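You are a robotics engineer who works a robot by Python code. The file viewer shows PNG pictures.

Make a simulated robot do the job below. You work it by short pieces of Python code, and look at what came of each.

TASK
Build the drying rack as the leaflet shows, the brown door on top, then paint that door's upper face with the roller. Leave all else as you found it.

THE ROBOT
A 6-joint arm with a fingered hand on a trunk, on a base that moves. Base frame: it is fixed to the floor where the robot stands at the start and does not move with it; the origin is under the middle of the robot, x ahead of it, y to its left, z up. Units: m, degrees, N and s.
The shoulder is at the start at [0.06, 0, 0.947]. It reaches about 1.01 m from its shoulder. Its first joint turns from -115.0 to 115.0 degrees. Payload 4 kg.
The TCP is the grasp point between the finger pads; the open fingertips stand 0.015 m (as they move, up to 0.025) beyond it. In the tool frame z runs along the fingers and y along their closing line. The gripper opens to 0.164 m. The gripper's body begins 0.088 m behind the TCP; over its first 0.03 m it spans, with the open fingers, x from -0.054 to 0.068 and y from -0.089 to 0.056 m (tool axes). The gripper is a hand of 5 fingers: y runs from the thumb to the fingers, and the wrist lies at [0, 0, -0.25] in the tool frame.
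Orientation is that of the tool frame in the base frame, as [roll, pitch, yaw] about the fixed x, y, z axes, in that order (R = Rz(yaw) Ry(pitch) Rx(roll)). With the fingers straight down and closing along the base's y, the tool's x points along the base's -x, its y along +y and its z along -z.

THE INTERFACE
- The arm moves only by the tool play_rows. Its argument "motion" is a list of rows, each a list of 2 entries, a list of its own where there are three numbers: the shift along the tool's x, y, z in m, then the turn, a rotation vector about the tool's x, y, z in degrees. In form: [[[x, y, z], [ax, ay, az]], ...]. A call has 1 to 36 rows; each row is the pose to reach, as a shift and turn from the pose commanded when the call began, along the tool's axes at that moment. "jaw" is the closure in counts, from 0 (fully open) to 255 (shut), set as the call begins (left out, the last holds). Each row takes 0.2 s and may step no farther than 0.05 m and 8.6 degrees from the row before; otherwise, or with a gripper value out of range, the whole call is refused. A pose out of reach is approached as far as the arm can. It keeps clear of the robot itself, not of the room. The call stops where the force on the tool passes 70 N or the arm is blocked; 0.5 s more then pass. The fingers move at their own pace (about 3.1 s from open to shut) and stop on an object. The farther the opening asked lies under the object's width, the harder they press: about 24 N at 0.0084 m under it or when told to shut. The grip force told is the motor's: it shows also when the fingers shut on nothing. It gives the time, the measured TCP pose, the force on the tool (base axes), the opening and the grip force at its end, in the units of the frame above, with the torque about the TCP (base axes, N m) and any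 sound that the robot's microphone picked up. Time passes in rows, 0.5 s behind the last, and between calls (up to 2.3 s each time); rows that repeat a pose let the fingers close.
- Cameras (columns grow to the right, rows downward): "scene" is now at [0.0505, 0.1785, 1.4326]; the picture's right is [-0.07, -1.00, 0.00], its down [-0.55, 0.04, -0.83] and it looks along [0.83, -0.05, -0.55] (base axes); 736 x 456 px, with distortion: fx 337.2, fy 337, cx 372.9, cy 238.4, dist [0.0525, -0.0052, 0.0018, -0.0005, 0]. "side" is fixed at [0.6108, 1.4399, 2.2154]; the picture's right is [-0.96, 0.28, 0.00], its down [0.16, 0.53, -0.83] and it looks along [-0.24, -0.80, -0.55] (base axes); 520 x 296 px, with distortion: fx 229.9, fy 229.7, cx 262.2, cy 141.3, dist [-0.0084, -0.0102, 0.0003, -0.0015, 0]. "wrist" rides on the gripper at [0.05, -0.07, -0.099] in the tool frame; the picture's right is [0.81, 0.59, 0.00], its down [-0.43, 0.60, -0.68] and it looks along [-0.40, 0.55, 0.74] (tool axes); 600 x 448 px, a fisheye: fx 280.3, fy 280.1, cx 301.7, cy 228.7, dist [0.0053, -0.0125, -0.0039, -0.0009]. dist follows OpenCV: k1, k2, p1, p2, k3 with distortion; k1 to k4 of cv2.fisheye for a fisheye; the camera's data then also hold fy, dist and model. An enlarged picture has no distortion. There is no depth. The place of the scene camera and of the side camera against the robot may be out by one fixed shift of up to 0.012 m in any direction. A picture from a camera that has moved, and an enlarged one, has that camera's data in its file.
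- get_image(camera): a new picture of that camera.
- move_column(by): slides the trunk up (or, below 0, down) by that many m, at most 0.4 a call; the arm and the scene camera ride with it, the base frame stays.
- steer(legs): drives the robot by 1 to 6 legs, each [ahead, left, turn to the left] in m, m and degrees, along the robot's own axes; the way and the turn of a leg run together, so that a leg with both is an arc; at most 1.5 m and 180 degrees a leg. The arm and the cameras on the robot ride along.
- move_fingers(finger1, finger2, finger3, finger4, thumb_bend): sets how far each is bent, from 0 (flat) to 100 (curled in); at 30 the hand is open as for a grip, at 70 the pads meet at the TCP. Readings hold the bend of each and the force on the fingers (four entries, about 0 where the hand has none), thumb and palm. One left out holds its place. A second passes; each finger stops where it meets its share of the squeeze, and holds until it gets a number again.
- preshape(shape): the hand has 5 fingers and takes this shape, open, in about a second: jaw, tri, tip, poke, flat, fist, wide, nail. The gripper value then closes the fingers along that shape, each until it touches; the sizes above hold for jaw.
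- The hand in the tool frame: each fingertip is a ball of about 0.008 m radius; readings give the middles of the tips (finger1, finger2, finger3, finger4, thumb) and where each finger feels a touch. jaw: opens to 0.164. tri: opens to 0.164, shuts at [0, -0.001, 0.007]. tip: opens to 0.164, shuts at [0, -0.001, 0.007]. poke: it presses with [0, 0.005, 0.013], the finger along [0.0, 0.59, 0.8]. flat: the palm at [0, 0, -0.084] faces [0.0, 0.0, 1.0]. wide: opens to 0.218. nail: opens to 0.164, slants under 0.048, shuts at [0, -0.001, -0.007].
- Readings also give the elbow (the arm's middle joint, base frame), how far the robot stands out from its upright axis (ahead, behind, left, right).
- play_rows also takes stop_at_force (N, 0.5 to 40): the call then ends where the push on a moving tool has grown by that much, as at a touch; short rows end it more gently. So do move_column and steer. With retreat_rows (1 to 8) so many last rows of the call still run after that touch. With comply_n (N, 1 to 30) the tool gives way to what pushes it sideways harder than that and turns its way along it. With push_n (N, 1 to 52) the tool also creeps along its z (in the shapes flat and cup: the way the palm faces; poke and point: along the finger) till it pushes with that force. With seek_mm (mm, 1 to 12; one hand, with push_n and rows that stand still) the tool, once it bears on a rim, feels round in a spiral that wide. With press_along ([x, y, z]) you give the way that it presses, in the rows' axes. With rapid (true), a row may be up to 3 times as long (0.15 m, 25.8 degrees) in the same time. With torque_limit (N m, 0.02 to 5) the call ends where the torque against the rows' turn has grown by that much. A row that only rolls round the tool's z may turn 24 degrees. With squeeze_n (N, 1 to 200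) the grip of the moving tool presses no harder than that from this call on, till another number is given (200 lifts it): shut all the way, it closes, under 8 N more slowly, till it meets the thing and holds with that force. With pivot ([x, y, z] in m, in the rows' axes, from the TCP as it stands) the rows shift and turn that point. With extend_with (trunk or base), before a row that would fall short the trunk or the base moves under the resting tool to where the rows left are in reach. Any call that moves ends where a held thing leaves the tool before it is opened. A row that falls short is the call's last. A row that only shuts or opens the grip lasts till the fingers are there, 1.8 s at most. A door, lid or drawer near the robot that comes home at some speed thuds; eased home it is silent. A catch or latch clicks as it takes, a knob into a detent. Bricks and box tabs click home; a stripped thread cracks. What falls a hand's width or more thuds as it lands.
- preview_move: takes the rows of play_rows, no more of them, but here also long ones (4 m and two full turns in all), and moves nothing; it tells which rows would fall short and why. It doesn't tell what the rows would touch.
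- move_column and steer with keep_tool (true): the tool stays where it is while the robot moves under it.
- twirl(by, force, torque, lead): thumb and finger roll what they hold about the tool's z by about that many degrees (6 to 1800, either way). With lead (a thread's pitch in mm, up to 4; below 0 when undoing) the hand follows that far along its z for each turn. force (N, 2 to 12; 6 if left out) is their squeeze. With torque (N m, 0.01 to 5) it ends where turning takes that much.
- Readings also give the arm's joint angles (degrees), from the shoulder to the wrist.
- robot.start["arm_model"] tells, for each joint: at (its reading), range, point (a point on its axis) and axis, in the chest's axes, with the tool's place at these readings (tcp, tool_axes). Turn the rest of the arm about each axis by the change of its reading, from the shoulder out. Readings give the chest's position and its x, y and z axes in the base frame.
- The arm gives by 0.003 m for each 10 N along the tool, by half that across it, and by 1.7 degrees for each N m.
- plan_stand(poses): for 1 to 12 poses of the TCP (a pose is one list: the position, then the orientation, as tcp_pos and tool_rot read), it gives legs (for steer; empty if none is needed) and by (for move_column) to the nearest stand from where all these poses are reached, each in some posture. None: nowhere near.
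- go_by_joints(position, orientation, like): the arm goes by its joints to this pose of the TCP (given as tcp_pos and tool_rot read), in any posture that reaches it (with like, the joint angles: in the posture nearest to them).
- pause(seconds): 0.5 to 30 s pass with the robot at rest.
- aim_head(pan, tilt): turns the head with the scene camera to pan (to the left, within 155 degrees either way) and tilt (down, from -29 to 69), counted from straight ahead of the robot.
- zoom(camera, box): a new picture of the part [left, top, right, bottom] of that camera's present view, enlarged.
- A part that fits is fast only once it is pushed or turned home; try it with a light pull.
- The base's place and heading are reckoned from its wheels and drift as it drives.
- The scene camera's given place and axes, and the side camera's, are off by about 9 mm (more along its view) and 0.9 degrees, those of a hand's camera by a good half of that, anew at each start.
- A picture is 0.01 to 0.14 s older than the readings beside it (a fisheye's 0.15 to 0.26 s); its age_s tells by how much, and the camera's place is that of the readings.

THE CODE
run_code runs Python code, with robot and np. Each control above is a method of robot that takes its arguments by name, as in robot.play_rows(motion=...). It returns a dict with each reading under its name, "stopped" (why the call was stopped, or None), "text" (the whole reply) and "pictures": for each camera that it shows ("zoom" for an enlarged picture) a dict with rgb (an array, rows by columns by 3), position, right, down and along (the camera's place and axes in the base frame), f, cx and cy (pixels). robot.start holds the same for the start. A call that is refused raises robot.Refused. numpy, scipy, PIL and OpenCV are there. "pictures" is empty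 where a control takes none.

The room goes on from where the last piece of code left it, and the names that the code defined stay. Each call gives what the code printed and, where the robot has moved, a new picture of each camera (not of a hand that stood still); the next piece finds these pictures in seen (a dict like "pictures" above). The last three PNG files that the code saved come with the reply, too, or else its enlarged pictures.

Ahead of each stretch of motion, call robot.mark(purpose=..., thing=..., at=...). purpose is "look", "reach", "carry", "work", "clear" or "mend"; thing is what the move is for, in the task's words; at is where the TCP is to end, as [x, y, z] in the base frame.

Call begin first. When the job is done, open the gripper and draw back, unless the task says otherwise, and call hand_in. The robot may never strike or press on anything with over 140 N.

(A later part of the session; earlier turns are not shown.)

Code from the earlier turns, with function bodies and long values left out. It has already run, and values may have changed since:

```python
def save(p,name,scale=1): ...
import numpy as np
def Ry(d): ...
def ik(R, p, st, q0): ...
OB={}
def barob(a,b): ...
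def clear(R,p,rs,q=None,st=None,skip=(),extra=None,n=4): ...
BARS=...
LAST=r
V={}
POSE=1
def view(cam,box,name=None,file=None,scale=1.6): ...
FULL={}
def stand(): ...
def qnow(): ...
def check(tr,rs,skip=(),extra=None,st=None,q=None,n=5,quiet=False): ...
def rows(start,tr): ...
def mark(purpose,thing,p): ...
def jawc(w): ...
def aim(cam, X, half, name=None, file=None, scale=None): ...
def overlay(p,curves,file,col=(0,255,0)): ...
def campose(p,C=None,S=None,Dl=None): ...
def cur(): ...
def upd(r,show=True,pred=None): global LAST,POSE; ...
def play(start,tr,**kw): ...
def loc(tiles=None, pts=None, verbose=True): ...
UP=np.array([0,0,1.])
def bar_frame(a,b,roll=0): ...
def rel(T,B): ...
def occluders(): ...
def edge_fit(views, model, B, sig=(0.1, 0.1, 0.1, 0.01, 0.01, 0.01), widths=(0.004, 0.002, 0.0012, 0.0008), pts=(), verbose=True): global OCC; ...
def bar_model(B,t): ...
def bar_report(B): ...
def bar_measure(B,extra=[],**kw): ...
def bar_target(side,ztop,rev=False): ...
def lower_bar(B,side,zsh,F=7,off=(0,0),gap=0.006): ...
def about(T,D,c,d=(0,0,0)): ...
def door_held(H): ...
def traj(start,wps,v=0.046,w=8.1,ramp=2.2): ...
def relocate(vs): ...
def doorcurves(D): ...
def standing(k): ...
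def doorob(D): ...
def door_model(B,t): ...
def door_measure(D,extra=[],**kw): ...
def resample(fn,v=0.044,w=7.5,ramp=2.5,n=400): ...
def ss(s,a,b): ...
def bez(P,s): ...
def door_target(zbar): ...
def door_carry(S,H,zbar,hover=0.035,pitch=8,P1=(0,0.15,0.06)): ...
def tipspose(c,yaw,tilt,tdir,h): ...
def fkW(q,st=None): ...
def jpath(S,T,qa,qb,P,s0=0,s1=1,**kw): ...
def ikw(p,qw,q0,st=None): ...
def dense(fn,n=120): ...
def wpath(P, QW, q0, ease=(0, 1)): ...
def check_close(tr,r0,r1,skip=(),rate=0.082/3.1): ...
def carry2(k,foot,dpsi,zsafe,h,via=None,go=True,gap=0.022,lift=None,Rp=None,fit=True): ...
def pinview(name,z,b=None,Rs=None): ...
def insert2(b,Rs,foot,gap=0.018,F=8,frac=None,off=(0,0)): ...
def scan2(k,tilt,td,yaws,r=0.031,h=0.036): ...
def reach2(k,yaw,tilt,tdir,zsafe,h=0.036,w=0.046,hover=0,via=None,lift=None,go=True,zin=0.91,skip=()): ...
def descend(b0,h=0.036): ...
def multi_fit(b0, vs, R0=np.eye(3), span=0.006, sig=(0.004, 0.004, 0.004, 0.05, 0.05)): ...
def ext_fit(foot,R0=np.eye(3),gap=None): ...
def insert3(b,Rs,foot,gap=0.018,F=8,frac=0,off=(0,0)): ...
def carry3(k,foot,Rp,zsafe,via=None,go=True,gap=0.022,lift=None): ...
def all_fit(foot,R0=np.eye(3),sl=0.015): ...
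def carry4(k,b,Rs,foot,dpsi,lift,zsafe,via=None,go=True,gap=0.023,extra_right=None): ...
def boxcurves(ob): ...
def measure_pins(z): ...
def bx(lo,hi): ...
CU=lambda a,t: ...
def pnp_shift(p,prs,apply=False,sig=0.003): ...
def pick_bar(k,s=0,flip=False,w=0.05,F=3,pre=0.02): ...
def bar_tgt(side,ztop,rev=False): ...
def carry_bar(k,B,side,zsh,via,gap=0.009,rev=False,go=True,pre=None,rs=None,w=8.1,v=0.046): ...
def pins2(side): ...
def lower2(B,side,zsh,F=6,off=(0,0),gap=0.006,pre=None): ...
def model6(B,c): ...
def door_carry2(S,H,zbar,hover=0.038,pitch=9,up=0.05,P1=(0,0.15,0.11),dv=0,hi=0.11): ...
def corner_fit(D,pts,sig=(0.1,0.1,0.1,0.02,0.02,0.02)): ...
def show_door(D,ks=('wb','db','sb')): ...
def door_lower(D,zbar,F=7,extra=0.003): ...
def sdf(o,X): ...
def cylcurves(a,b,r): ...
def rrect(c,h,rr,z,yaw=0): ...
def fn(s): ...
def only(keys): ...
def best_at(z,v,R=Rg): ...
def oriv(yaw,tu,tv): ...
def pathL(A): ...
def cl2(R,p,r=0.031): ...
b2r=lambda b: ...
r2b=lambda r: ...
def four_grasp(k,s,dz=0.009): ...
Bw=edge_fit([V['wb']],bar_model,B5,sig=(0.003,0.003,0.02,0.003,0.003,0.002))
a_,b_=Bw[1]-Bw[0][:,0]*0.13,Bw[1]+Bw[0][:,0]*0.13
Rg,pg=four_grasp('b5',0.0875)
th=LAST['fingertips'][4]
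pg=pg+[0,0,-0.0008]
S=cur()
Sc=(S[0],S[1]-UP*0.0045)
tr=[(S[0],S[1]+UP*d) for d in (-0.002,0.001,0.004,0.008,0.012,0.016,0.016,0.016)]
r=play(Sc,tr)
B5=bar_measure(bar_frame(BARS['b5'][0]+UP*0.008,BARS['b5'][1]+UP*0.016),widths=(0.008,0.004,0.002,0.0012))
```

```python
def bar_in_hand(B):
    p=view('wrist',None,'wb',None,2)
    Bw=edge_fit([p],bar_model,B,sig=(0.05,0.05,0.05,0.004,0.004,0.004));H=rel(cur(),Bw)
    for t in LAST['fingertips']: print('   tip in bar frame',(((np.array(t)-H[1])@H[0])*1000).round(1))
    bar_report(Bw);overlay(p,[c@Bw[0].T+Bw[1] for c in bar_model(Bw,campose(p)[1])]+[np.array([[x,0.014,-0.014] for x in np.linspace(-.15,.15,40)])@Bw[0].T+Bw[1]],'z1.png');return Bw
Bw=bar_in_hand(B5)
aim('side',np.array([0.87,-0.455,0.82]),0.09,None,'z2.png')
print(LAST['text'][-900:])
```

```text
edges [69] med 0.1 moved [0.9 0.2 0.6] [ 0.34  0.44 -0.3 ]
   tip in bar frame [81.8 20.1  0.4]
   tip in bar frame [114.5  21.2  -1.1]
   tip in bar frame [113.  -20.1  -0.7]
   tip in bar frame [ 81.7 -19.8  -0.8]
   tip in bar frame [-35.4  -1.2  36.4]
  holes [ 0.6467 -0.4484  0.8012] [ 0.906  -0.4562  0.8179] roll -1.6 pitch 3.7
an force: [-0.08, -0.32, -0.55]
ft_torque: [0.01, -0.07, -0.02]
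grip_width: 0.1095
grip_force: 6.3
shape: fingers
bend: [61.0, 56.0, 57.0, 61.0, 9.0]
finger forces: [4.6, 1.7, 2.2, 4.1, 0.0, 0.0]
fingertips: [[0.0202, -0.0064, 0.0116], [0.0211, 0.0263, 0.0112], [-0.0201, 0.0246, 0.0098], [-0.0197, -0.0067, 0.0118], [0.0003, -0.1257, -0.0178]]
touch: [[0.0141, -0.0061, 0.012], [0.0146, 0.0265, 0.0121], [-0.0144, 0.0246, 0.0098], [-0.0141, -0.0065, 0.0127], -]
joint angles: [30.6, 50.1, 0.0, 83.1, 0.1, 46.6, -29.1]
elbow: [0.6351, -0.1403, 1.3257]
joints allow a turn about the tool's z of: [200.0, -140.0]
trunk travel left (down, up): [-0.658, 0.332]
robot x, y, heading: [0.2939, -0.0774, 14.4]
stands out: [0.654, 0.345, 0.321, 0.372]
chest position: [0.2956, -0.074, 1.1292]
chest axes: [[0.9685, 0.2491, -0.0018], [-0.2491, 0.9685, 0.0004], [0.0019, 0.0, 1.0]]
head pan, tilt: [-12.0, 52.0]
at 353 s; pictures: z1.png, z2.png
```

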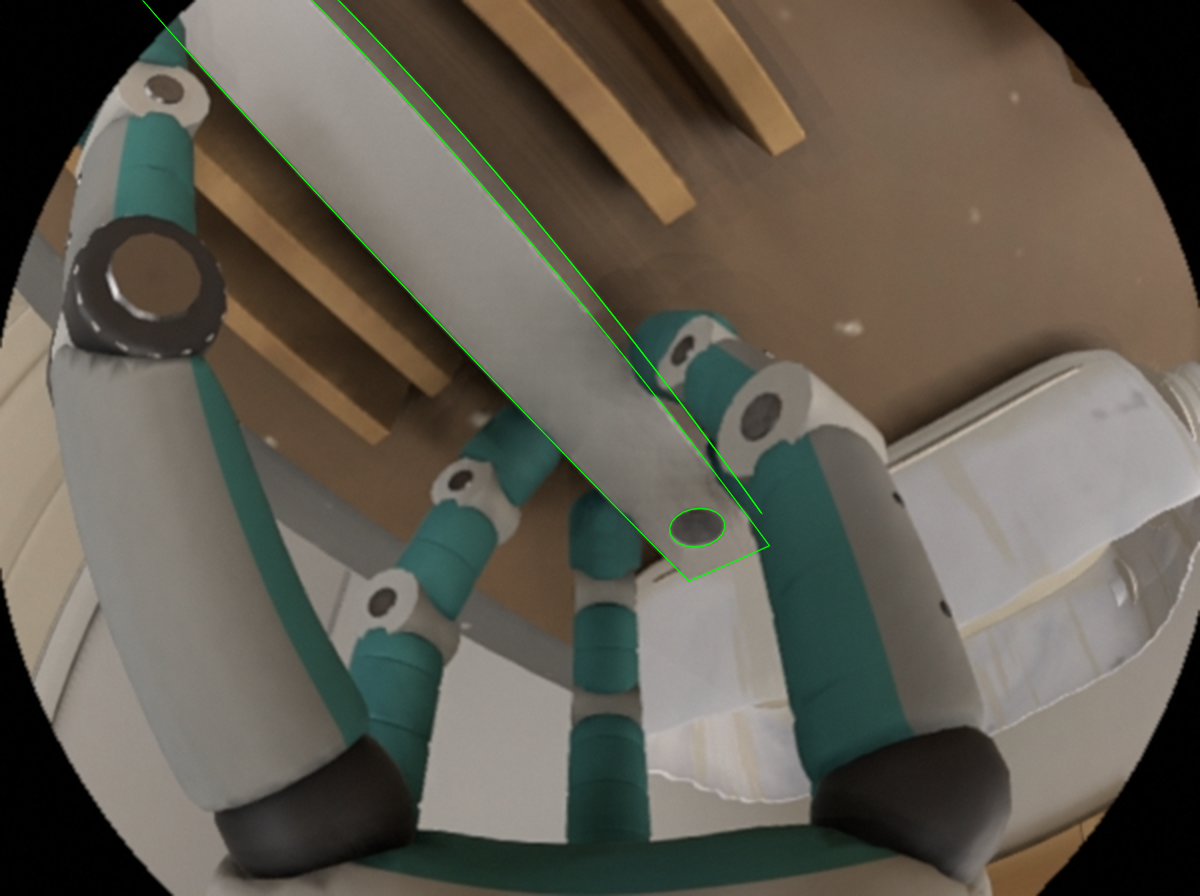

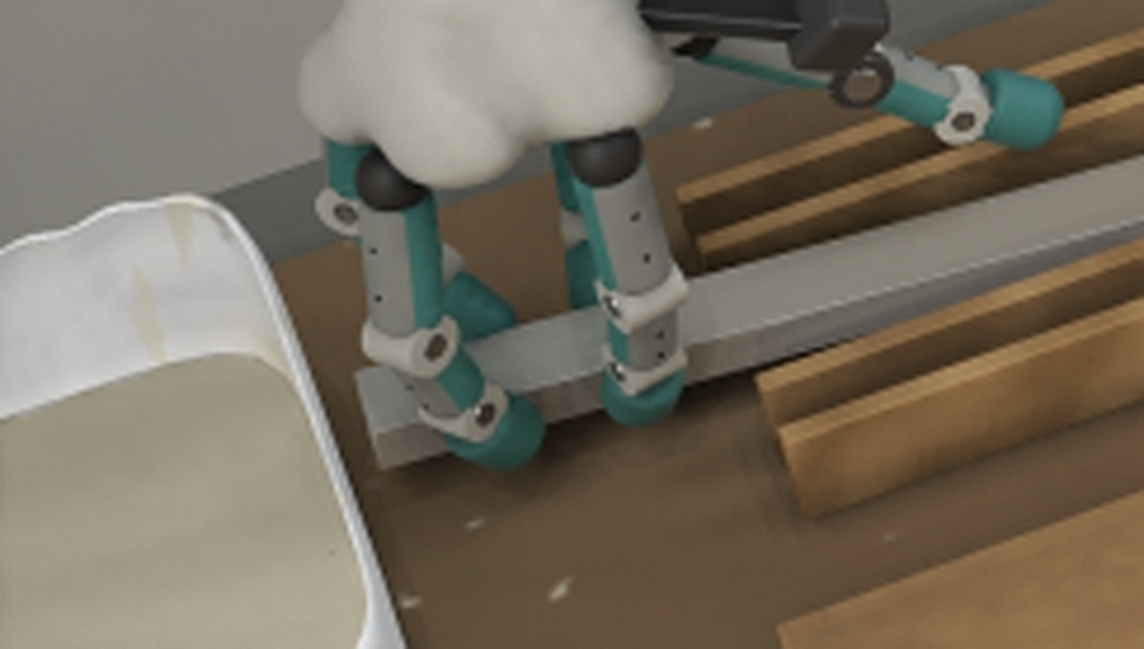

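```python
S=cur();piv=S[1]+S[0][:,2]*0.011
tr=[about(S,Ry(5*a),piv,UP*0.025*a) for a in (0.08,0.22,0.4,0.6,0.78,0.92,1)]
r=play(S,tr);print(r['fingertips'])
Bg=about(Bw,Ry(3),piv,UP*0.025)
Bw=bar_in_hand(Bg)
aim('side',np.array([0.78,-0.455,0.82]),0.2,None,'z2.png')
```

```text
t 355.2 stop None p [ 0.8649 -0.4545  0.8517] F [0.7 0.4 0. ] M [-0.05 -0.06 -0.03] w 0.1098 gf 6.2 bend [61.0, 56.0, 58.0, 61.0, 9.0] ff [4.5, 1.9, 2.4, 3.9, 0.0, 0.0] q [ 29.6  50.4  78.3  -3.   55.6 -26.6] chest z 1.1292
   read-pred [-1.1  1.1  0.9] [0.08 0.2  0.48]
   >> ['touch: [[0.0137, -0.0059, 0.0124], [0.0142, 0.0275, 0.0117], [-0.014, 0.0241, 0.0096], [-0.0139, -0.0065, 0.0115], -]']
   off target [-0.5  0.4  0.4]
[[0.0202, -0.0064, 0.0116], [0.0211, 0.0263, 0.0112], [-0.02, 0.0241, 0.0109], [-0.0197, -0.0067, 0.0118], [0.0003, -0.1257, -0.0178]]
  edges [46] med 0.29 moved [0.3 6.3 9.3] [-1.01  2.13 -2.84]
   tip in bar frame [80.4 18.3 -4.9]
   tip in bar frame [113.   21.1  -6.4]
   tip in bar frame [113.2 -20.   -7.7]
   tip in bar frame [ 82.4 -21.5  -6.8]
   tip in bar frame [-35.5  -9.9  30.7]
  holes [ 0.647  -0.4352  0.8513] [ 0.9061 -0.4562  0.8452] roll -2.7 pitch -1.3
at 355 s; pictures: scene, wrist, side, z1.png, z2.png
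```

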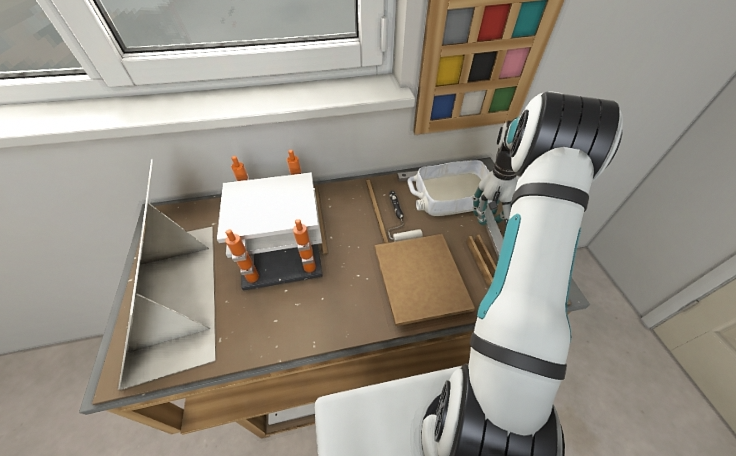

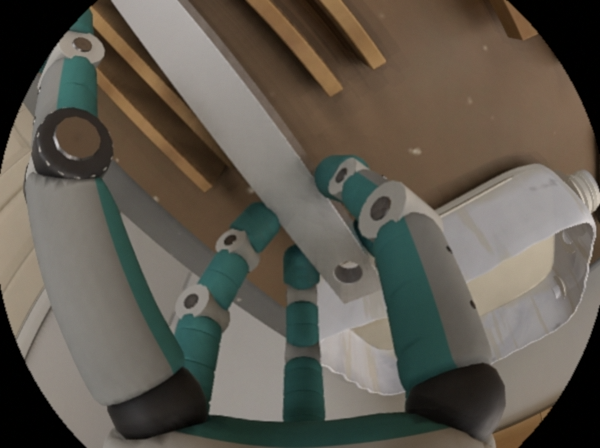

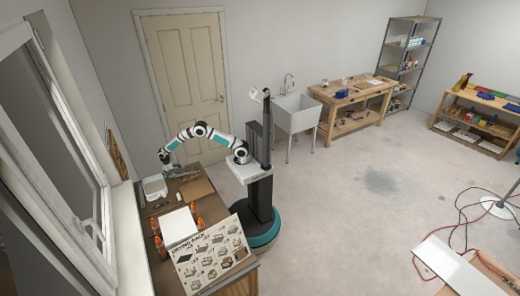

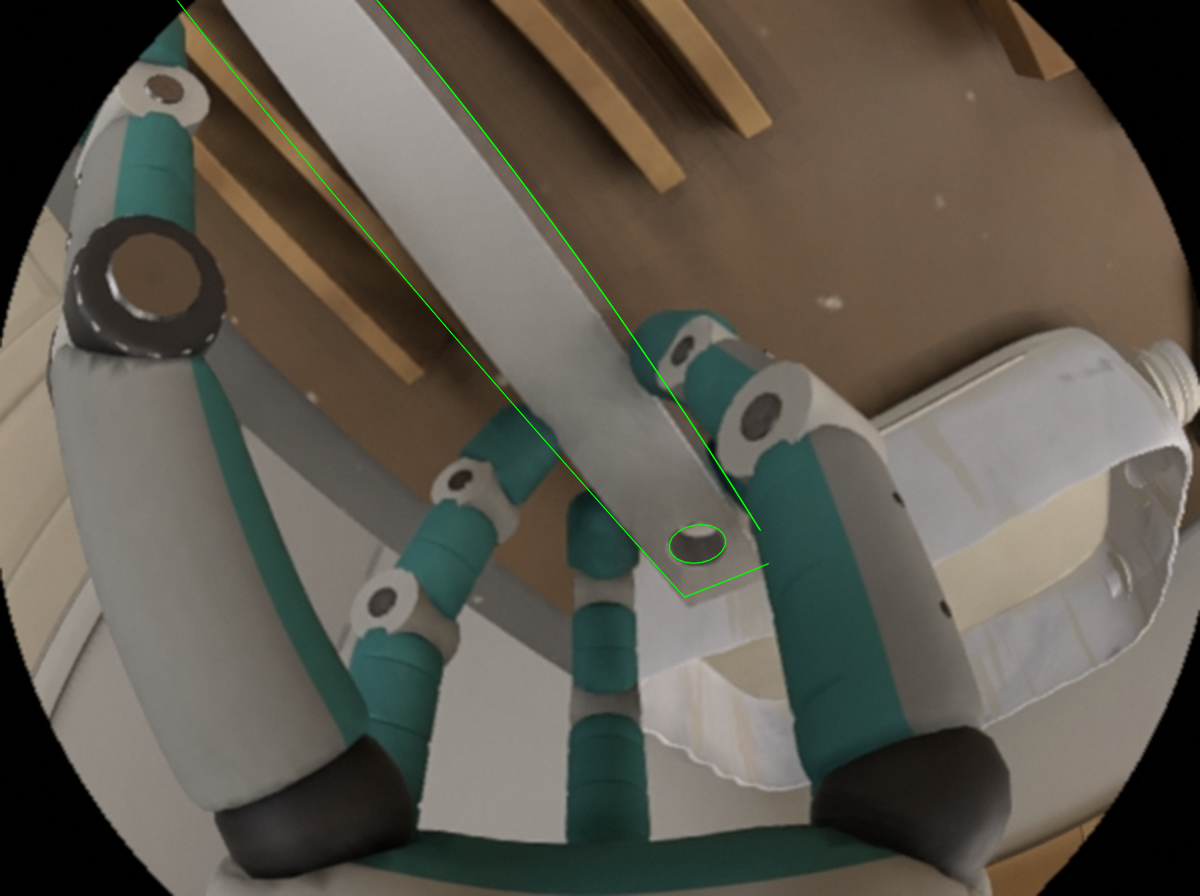

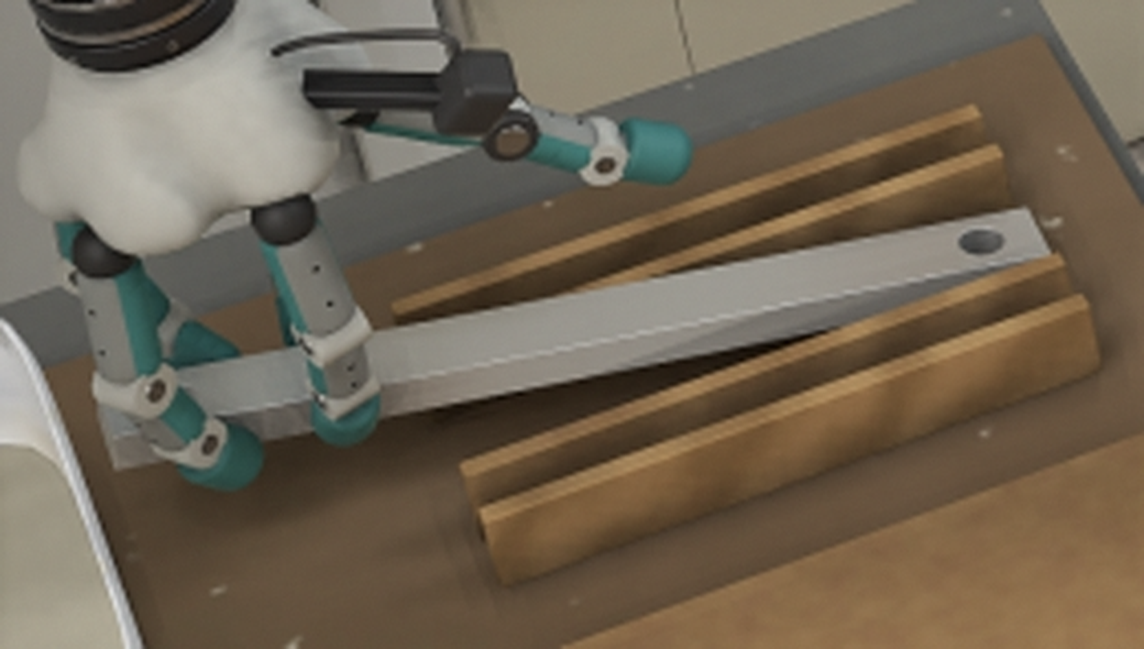

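```python
S=cur();piv=S[1]+S[0][:,2]*0.011
R1=Ry(-5)@S[0];T=(R1,np.array([0.7825,-0.4495,0.8405]))
tr=traj(S,[(Ry(-4)@S[0],[0.80,-0.4505,0.845],0.01,0.018),(R1,T[1],0,0.008)],w=2)
e,bb,_=check(tr,[0.021,0.033,0.033,0.021,0.118],skip=('b5',))
mark('mend','bar',T[1])
r=play(S,tr);print(r['fingertips'])
aim('side',np.array([0.72,-0.455,0.82]),0.22,None,'z2.png')
```

```text
9 rows; ik err 0.0 qmin [ 30.  40.  79.  -3.  40. -33.] qmax [ 34.  50. 100.   0.  55. -27.] dq 5.0 
   [(0.0075, 'hold2', 't4', 8), (0.0113, 'hold1', 't1', 8), (0.0229, 'tray', 'f2', 0), (0.0373, 'bench', 't1', 8), (0.0944, 'brown', 'f1', 8)]
t 357.4 stop None p [ 0.7823 -0.4494  0.8404] F [ 0.5 -0.4 -0.3] M [ 0.01  0.04 -0.02] w 0.1098 gf 6.6 bend [61.0, 56.0, 58.0, 62.0, 9.0] ff [4.8, 1.6, 1.9, 4.5, 0.0, 0.0] q [ 34.4  39.9 100.1  -0.3  40.1 -32.7] chest z 1.1292
   read-pred [-0.9 -0.   0.4] [-0.06  0.41 -0.1 ]
   >> ['touch: [[0.0141, -0.0056, 0.0122], [0.0143, 0.0273, 0.0118], [-0.0142, 0.0239, 0.0099], [-0.0137, -0.0069, 0.0121], -]']
   off target [-0.2  0.1 -0.1]
[[0.0202, -0.0064, 0.0116], [0.0211, 0.0263, 0.0112], [-0.02, 0.0241, 0.0109], [-0.0197, -0.0067, 0.0118], [0.0003, -0.1257, -0.0178]]
at 357 s; pictures: scene, wrist, side, z2.png
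```

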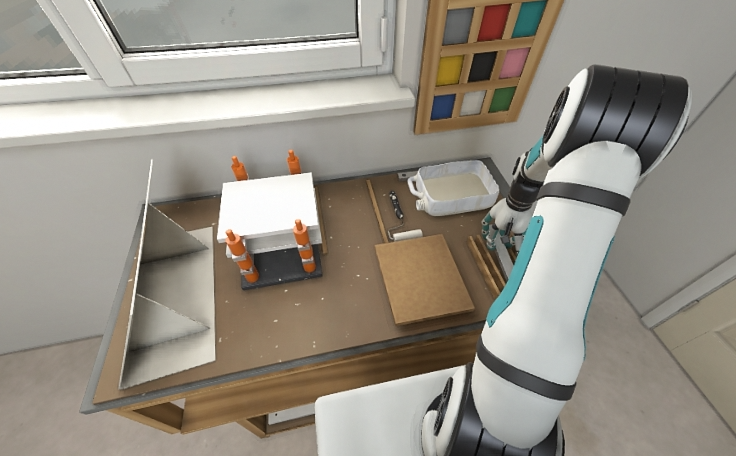

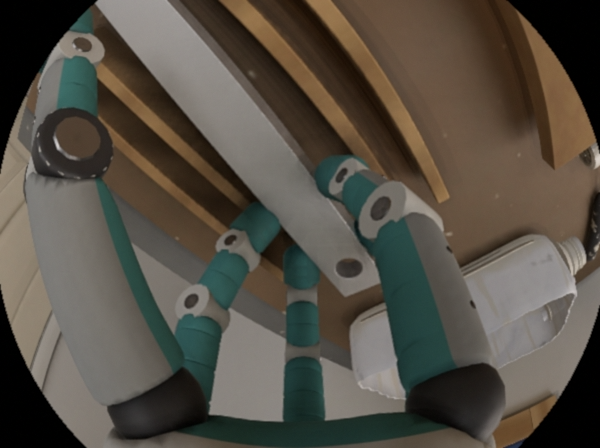

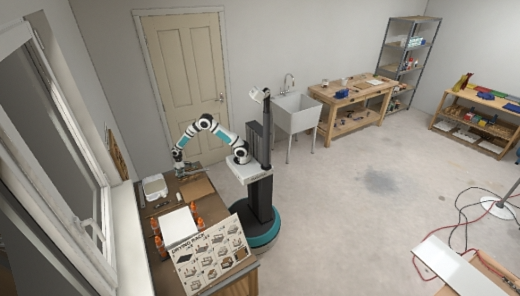

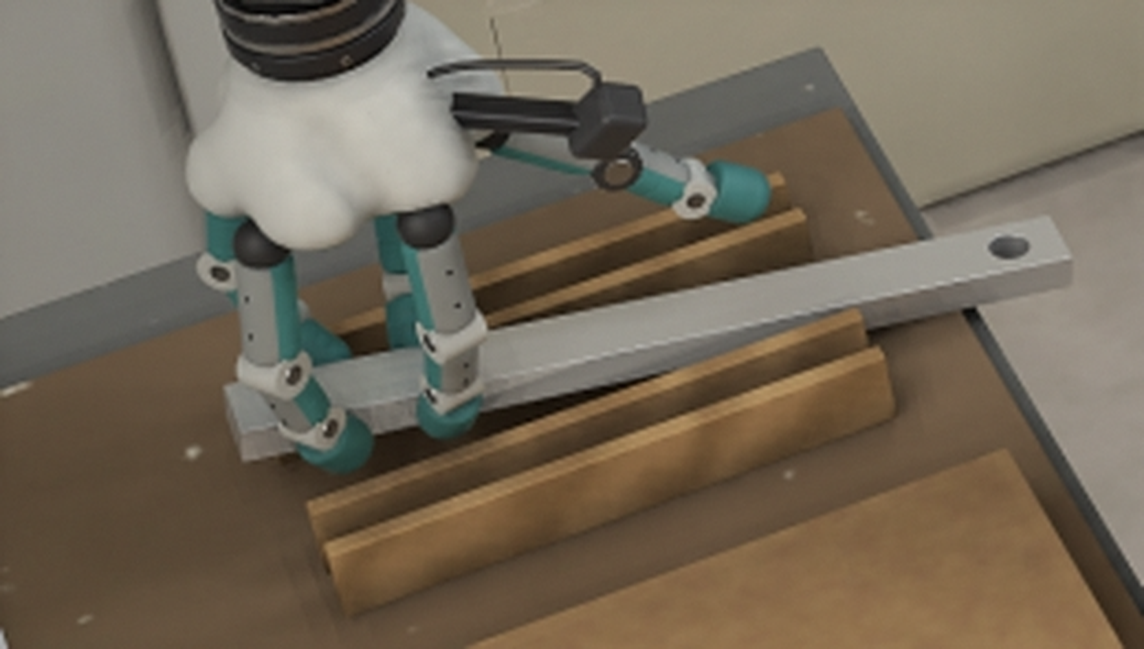

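```python
S=cur();S1=(S[0],S[1]-UP*0.002)
r=play(S,[S1,S1],jaw=jawc(0.080));print(r['fingertips'],r['shape'])
B5=edge_fit([aim('side',np.array([0.7,-0.455,0.8]),0.22,'db'),view('wrist',None,'wb',None,2)],bar_model,bar_frame([0.5645,-0.448,0.8008],[0.8245,-0.45,0.8008]),sig=(0.01,0.01,0.1,0.01,0.01,0.001),widths=(0.006,0.003,0.0015,0.001));bar_report(B5)
for k,f_ in(('wb','z1.png'),('db','z2.png')): overlay(V[k],[c@B5[0].T+B5[1] for c in bar_model(B5,campose(V[k])[1])],f_)
```

```text
t 358.3 stop None p [ 0.7821 -0.4495  0.8381] F [-0.5  0.3 -0.3] M [0.01 0.06 0.01] w 0.0677 gf 0.1 bend [62.0, 59.0, 58.0, 61.0, 40.0] ff [6.2, 4.8, 4.4, 6.6, 0.0, 0.0] q [ 34.4  40.2  99.9  -0.3  40.1 -32.6] chest z 1.1292
   read-pred [-1.1 -0.6 -0.6] [-0.14  0.23 -0.05]
   >> ['touch: [[0.0143, -0.0061, 0.0112], [0.0138, 0.0207, 0.0096], [-0.0147, 0.0234, 0.0081], [-0.0144, -0.0059, 0.0122], -]']
   off target [-0.3 -0.2 -0.3]
[[0.0186, -0.006, 0.012], [0.0198, 0.0207, 0.0099], [-0.0193, 0.0224, 0.0086], [-0.0205, -0.0056, 0.0126], [0.0001, -0.0695, 0.0057]] jaw
  edges [75, 14] med 0.56 moved [ 0.8 -3.4 -3.5] [ 0.3   0.39 -0.22]
  holes [ 0.5653 -0.451   0.7982] [ 0.8252 -0.4539  0.7964] roll 0.3 pitch -0.4
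at 359 s; pictures: scene, wrist, side, z1.png, z2.png
```

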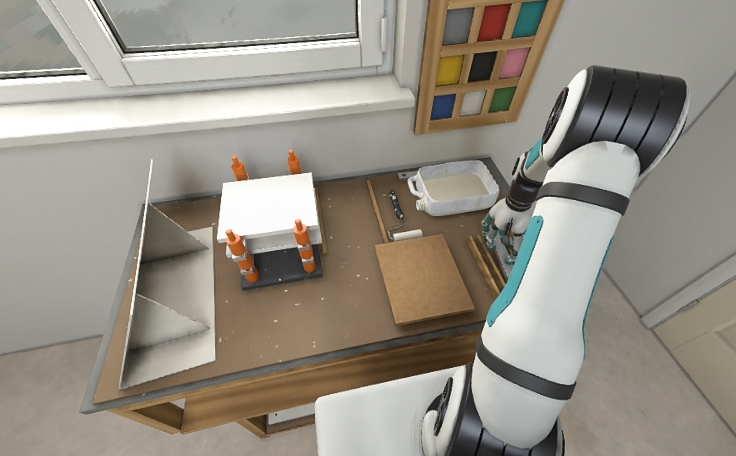

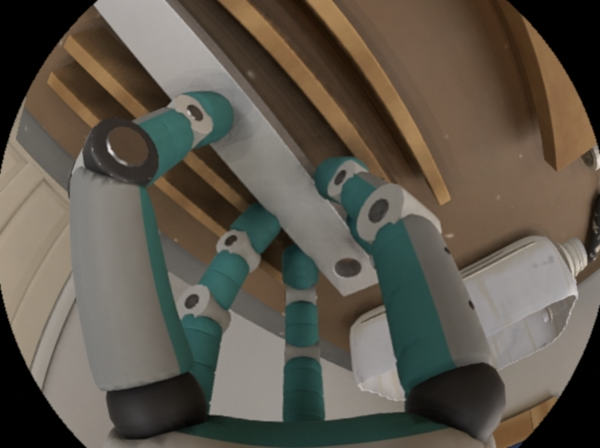

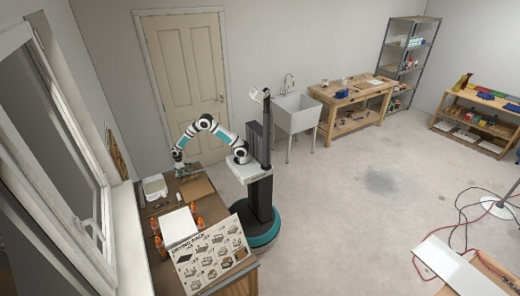

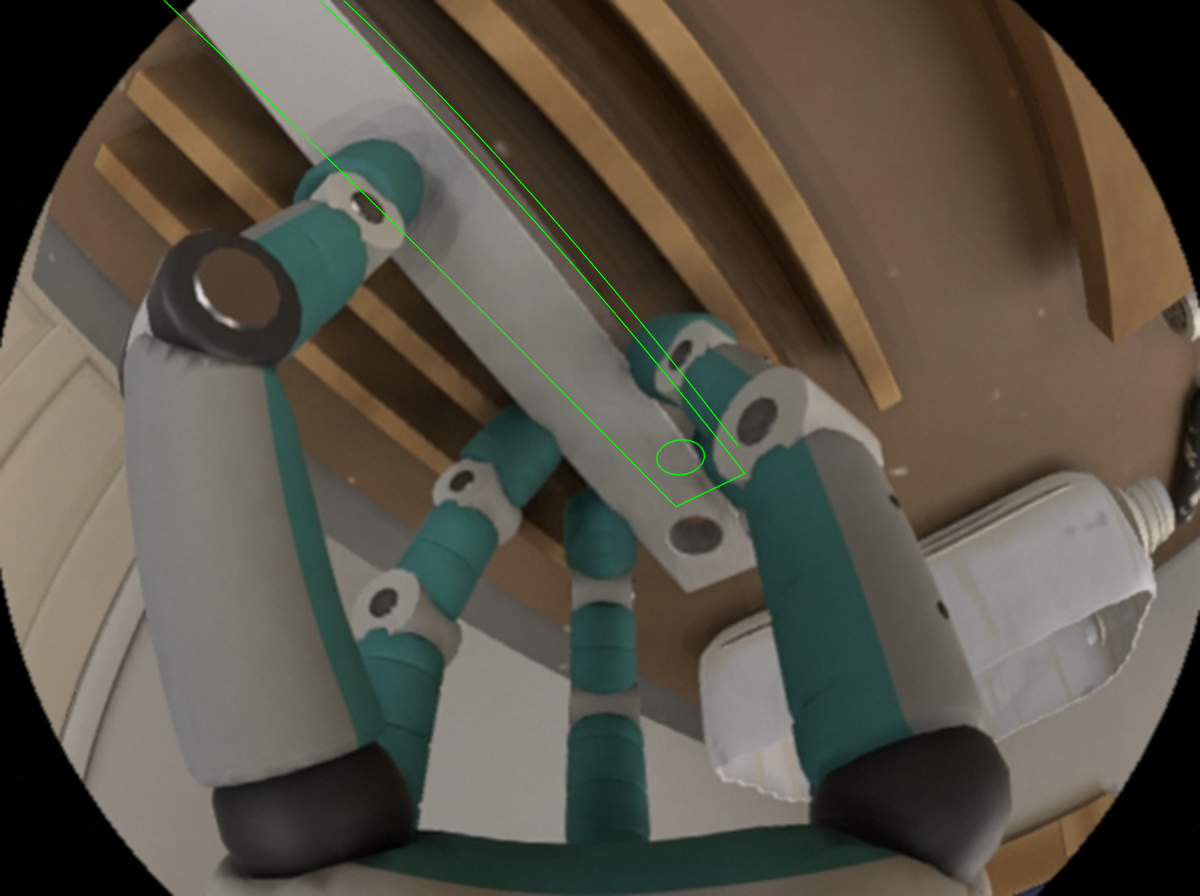

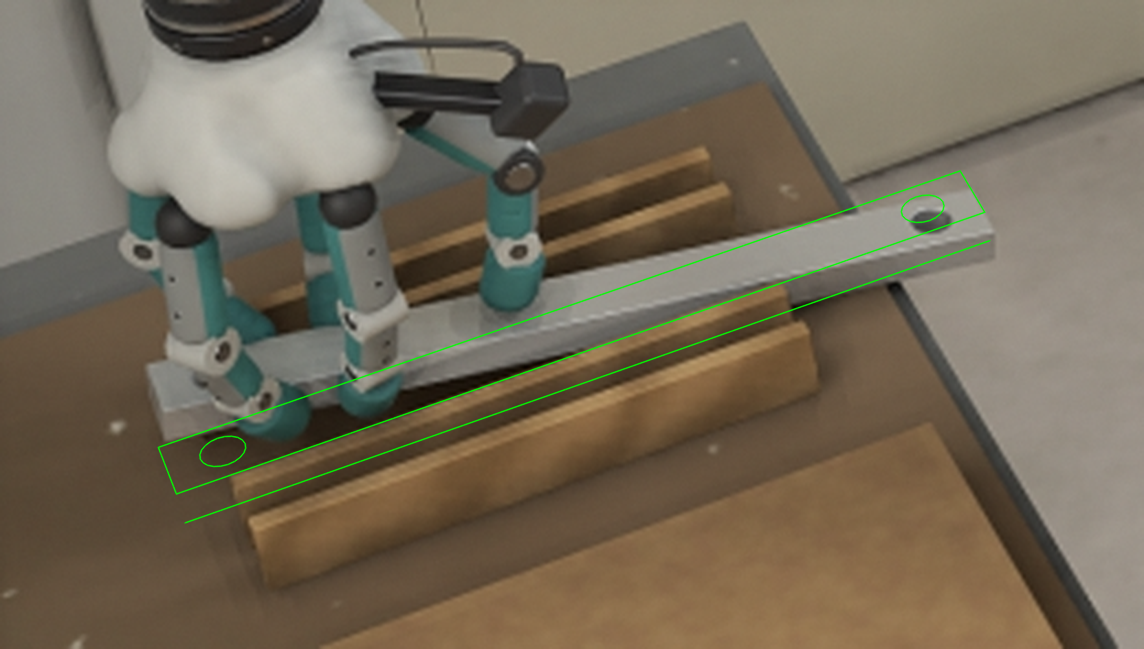

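```python
g=robot.get_image(camera='wrist');print(g['text'][:1500])
save(g['pictures']['wrist'],'z1.png',1.5)
FULL.pop(('wrist',POSE),None);FULL.pop(('side',POSE),None);FULL.pop(('scene',POSE),None)
aim('side',np.array([0.7,-0.455,0.8]),0.22,'db','z2.png')
```

```text
taken
at 359 s; pictures: z1.png, z2.png
```

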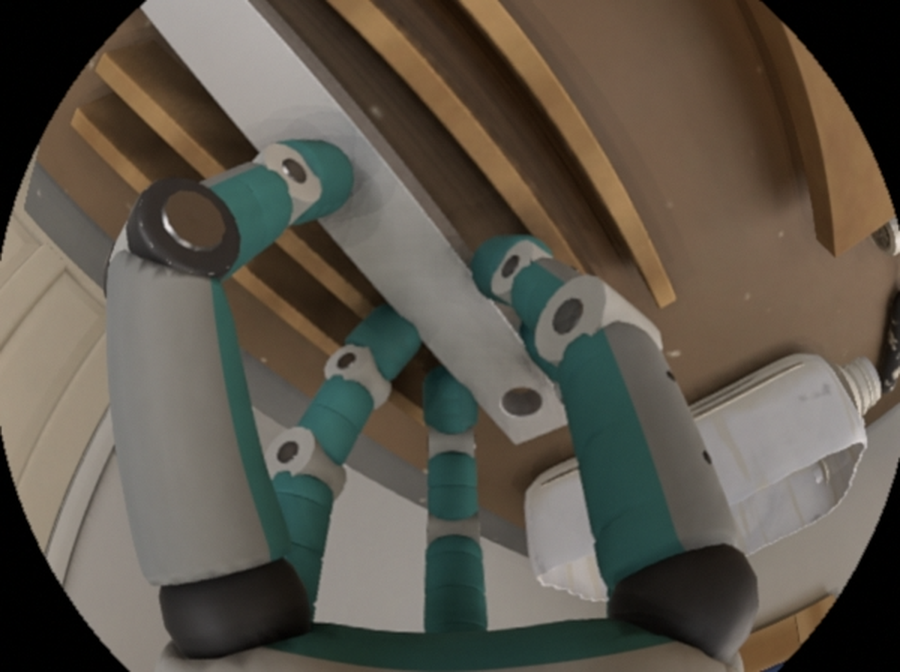

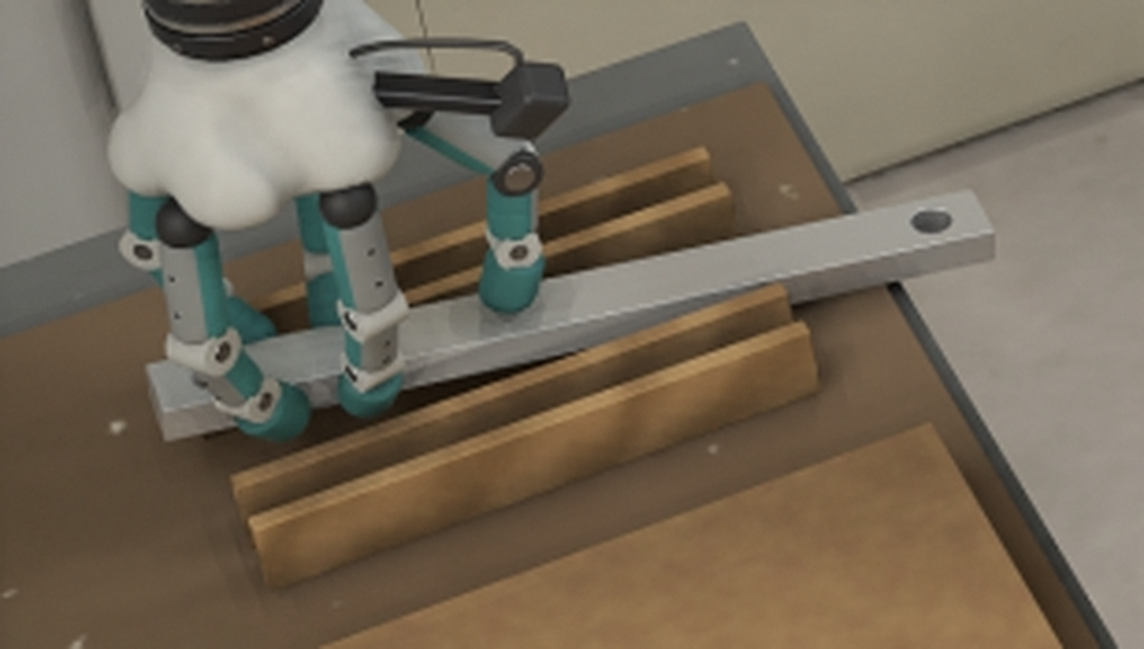

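```python
r=robot.preshape(shape='jaw');upd(r);print(r['fingertips'])
B5=edge_fit([aim('side',np.array([0.7,-0.455,0.8]),0.22,'db'),view('wrist',None,'wb',None,2)],bar_model,bar_frame([0.5645,-0.448,0.8008],[0.8245,-0.45,0.8008]),sig=(0.01,0.01,0.1,0.01,0.01,0.001),widths=(0.006,0.003,0.0015,0.001));bar_report(B5)
for k,f_ in(('wb','z1.png'),('db','z2.png')): overlay(V[k],[c@B5[0].T+B5[1] for c in bar_model(B5,campose(V[k])[1])],f_)
```

```text
t 359.7 stop None p [ 0.7815 -0.4497  0.8377] F [-0.8 -0.8  0.6] M [-0.    0.02 -0.03] w 0.1179 gf 0.0 bend [41.0, 41.0, 41.0, 41.0, 42.0] ff [0.0, 0.1, 0.0, 0.0, 0.0, 0.1] q [ 34.4  40.1 100.   -0.2  40.  -32.6] chest z 1.1292
[[0.0646, -0.0207, 0.0076], [0.04, 0.0549, 0.0073], [-0.0402, 0.0549, 0.0074], [-0.0651, -0.0208, 0.0064], [-0.0003, -0.069, 0.0067]]
  edges [106, 86] med 0.36 moved [ 2.7  1.7 -0.4] [-0.23  0.09 -1.25]
  holes [ 0.5673 -0.4435  0.8006] [ 0.8272 -0.4512  0.8002] roll -0.2 pitch -0.1
at 360 s; pictures: scene, wrist, side, z1.png, z2.png
```

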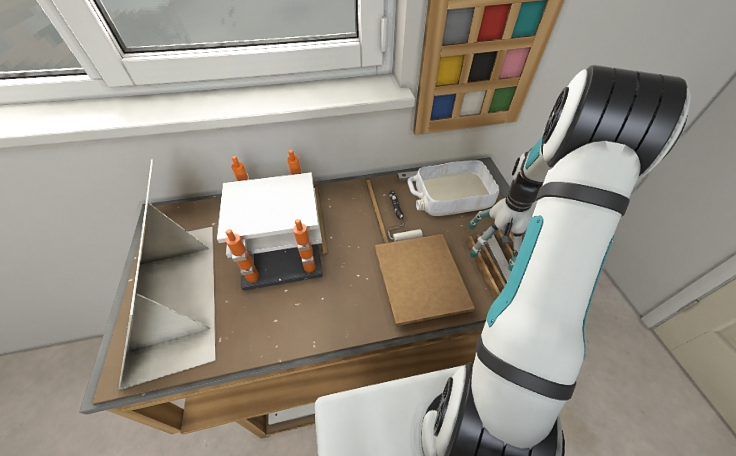

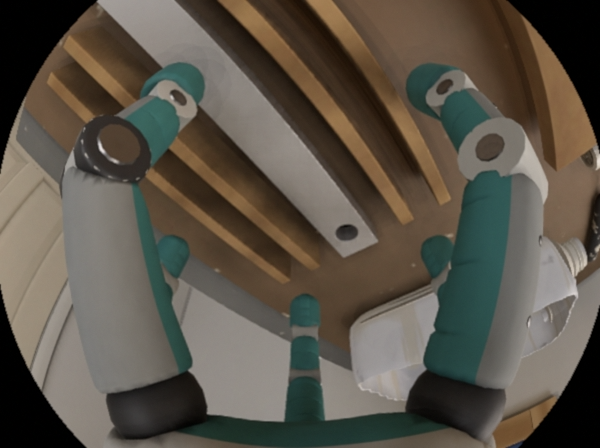

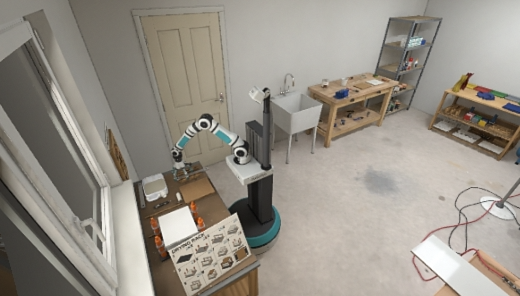

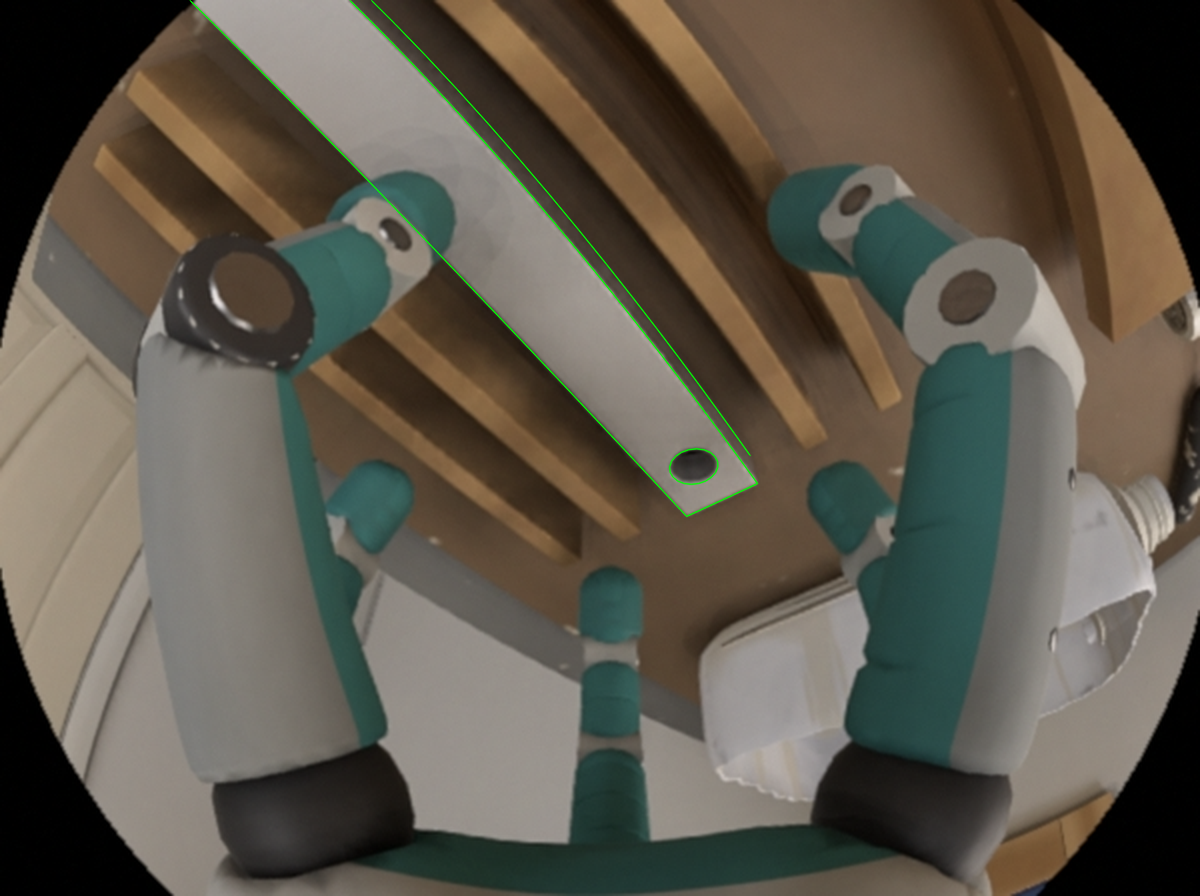

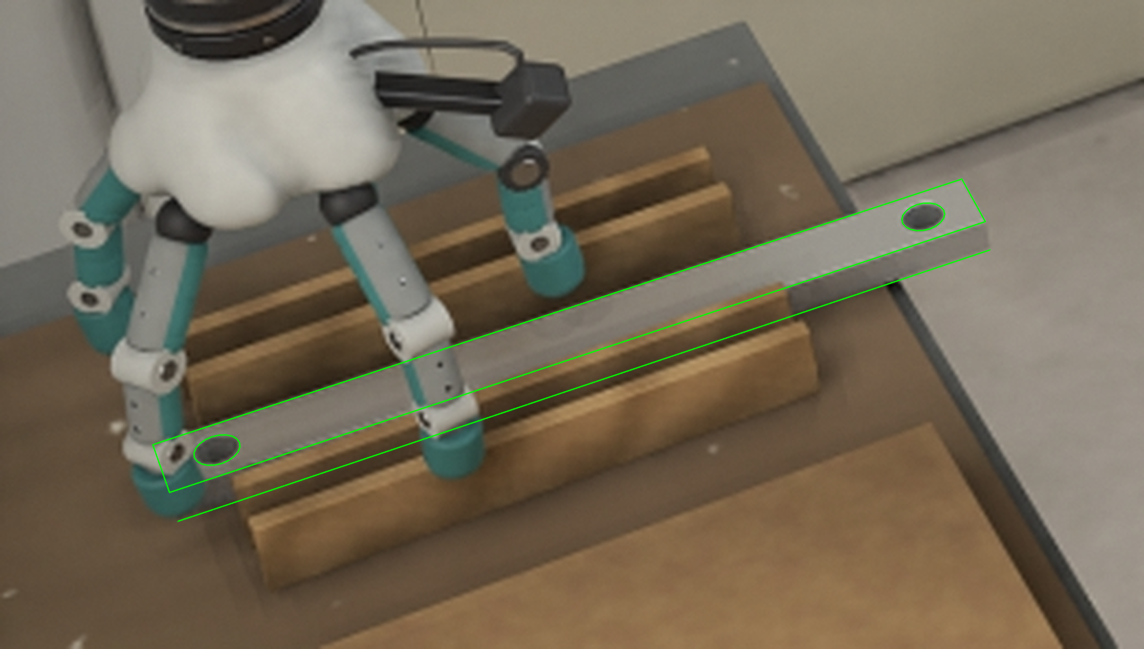

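```python
def setbar(k,B):
    a_,b_=B[1]-B[0][:,0]*0.13,B[1]+B[0][:,0]*0.13;BARS[k]=(np.r_[a_[:2],0.8008],np.r_[b_[:2],0.8008]);OB[k]=barob(*BARS[k])
setbar('b5',B5)
Rg,pg=four_grasp('b5',-0.132)
S=cur();tr=traj(S,[(None,S[1]+[-0.02,0,0.014],0.015),(Rg,pg+[0.01,0,0.052],0.02),(Rg,pg+UP*0.03,0,0.02)])
e,bb,_=check(tr,0.047);check_close(tr,0.09,0.047)
print(clear(Rg,pg,0.047,skip=('bench',))[:3],ik(Rg,pg,stand(),qnow()))
pv=robot.preview_move(motion=rows(S,tr+[(Rg,pg)]));print(pv['text'][:400])
if e<0.5 and bb[0][0]>0.004:
    mark('reach','bar',pg);r=play(S,tr,jaw=jawc(0.078));loc();print(r['fingertips'])
    B5=bar_measure(bar_frame(*BARS['b5']),sig=(0.005,0.005,0.02,0.004,0.004,0.002))
    Bw=edge_fit([V['wb']],bar_model,B5,sig=(0.003,0.003,0.02,0.003,0.003,0.002));bar_report(Bw)
```

```text
10 rows; ik err 0.0 qmin [ 35.  22. 101.  -0.  24. -50.] qmax [ 52.  39. 132.  -0.  40. -33.] dq 6.0 
   [(0.0095, 'hold2', 't3', 0), (0.01, 'hold1', 't1', 0), (0.0191, 'b5', 't3', 9), (0.0296, 'bench', 't2', 9), (0.0782, 'brown', 'f1', 0)]
  closing [(0.0126, 'hold2', 't3', 0), (0.0165, 'hold1', 't2', 9), (0.0171, 'hold1', 't2', 8)]
[(0.0034, 'hold1', 'f2'), (0.0048, 'b5', 't3'), (0.0056, 'hold2', 'f3')] (array([ 52.2687,  29.1613, 130.6582,  -0.1085,  20.1973, -50.3891]), np.float64(8.416435922663463e-10))
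every row is in reach
fingertips at the last pose, as now bent (base frame): [[0.61, -0.216, 0.795], [0.715, -0.226, 0.796], [0.739, -0.329, 0.795], [0.647, -0.383, 0.795], [0.568, -0.313, 0.795]]
t 363.5 stop None p [ 0.5655 -0.4429  0.833 ] F [-0.7  0.2 -0.7] M [0.02 0.   0.04] w 0.0792 gf 0.0 bend [51.0, 51.0, 51.0, 51.0, 50.0] ff [0.0, 0.1, 0.0, 0.1, 0.1, 0.0] q [ 52.1  24.1 131.6   0.   24.2 -50.5] chest z 1.13
   read-pred [0.6 0.7 0.4] [0.   0.   0.25]
   off target [0.2 0.5 0.2]
   loc: too few specks
[[0.0439, -0.0144, 0.0066], [0.0269, 0.0378, 0.0053], [-0.0268, 0.0377, 0.0057], [-0.0435, -0.0149, 0.0065], [0.0003, -0.0468, 0.0057]]
  edges [66, 122, 86] med 0.53 moved [0.6 0.5 0.1] [ 0.18  0.04 -0.16]
  holes [ 0.5679 -0.4427  0.801 ] [ 0.8278 -0.4511  0.8008] roll 0.2 pitch -0.0
  edges [67] med 0.25 moved [ 0.2 -0.3 -1.3] [-0.03 -0.02  0.03]
  holes [ 0.5681 -0.443   0.7996] [ 0.8279 -0.4513  0.7995] roll 0.2 pitch -0.0
at 363 s; pictures: scene, wrist, side, z1.png, z2.png, z3.png
```

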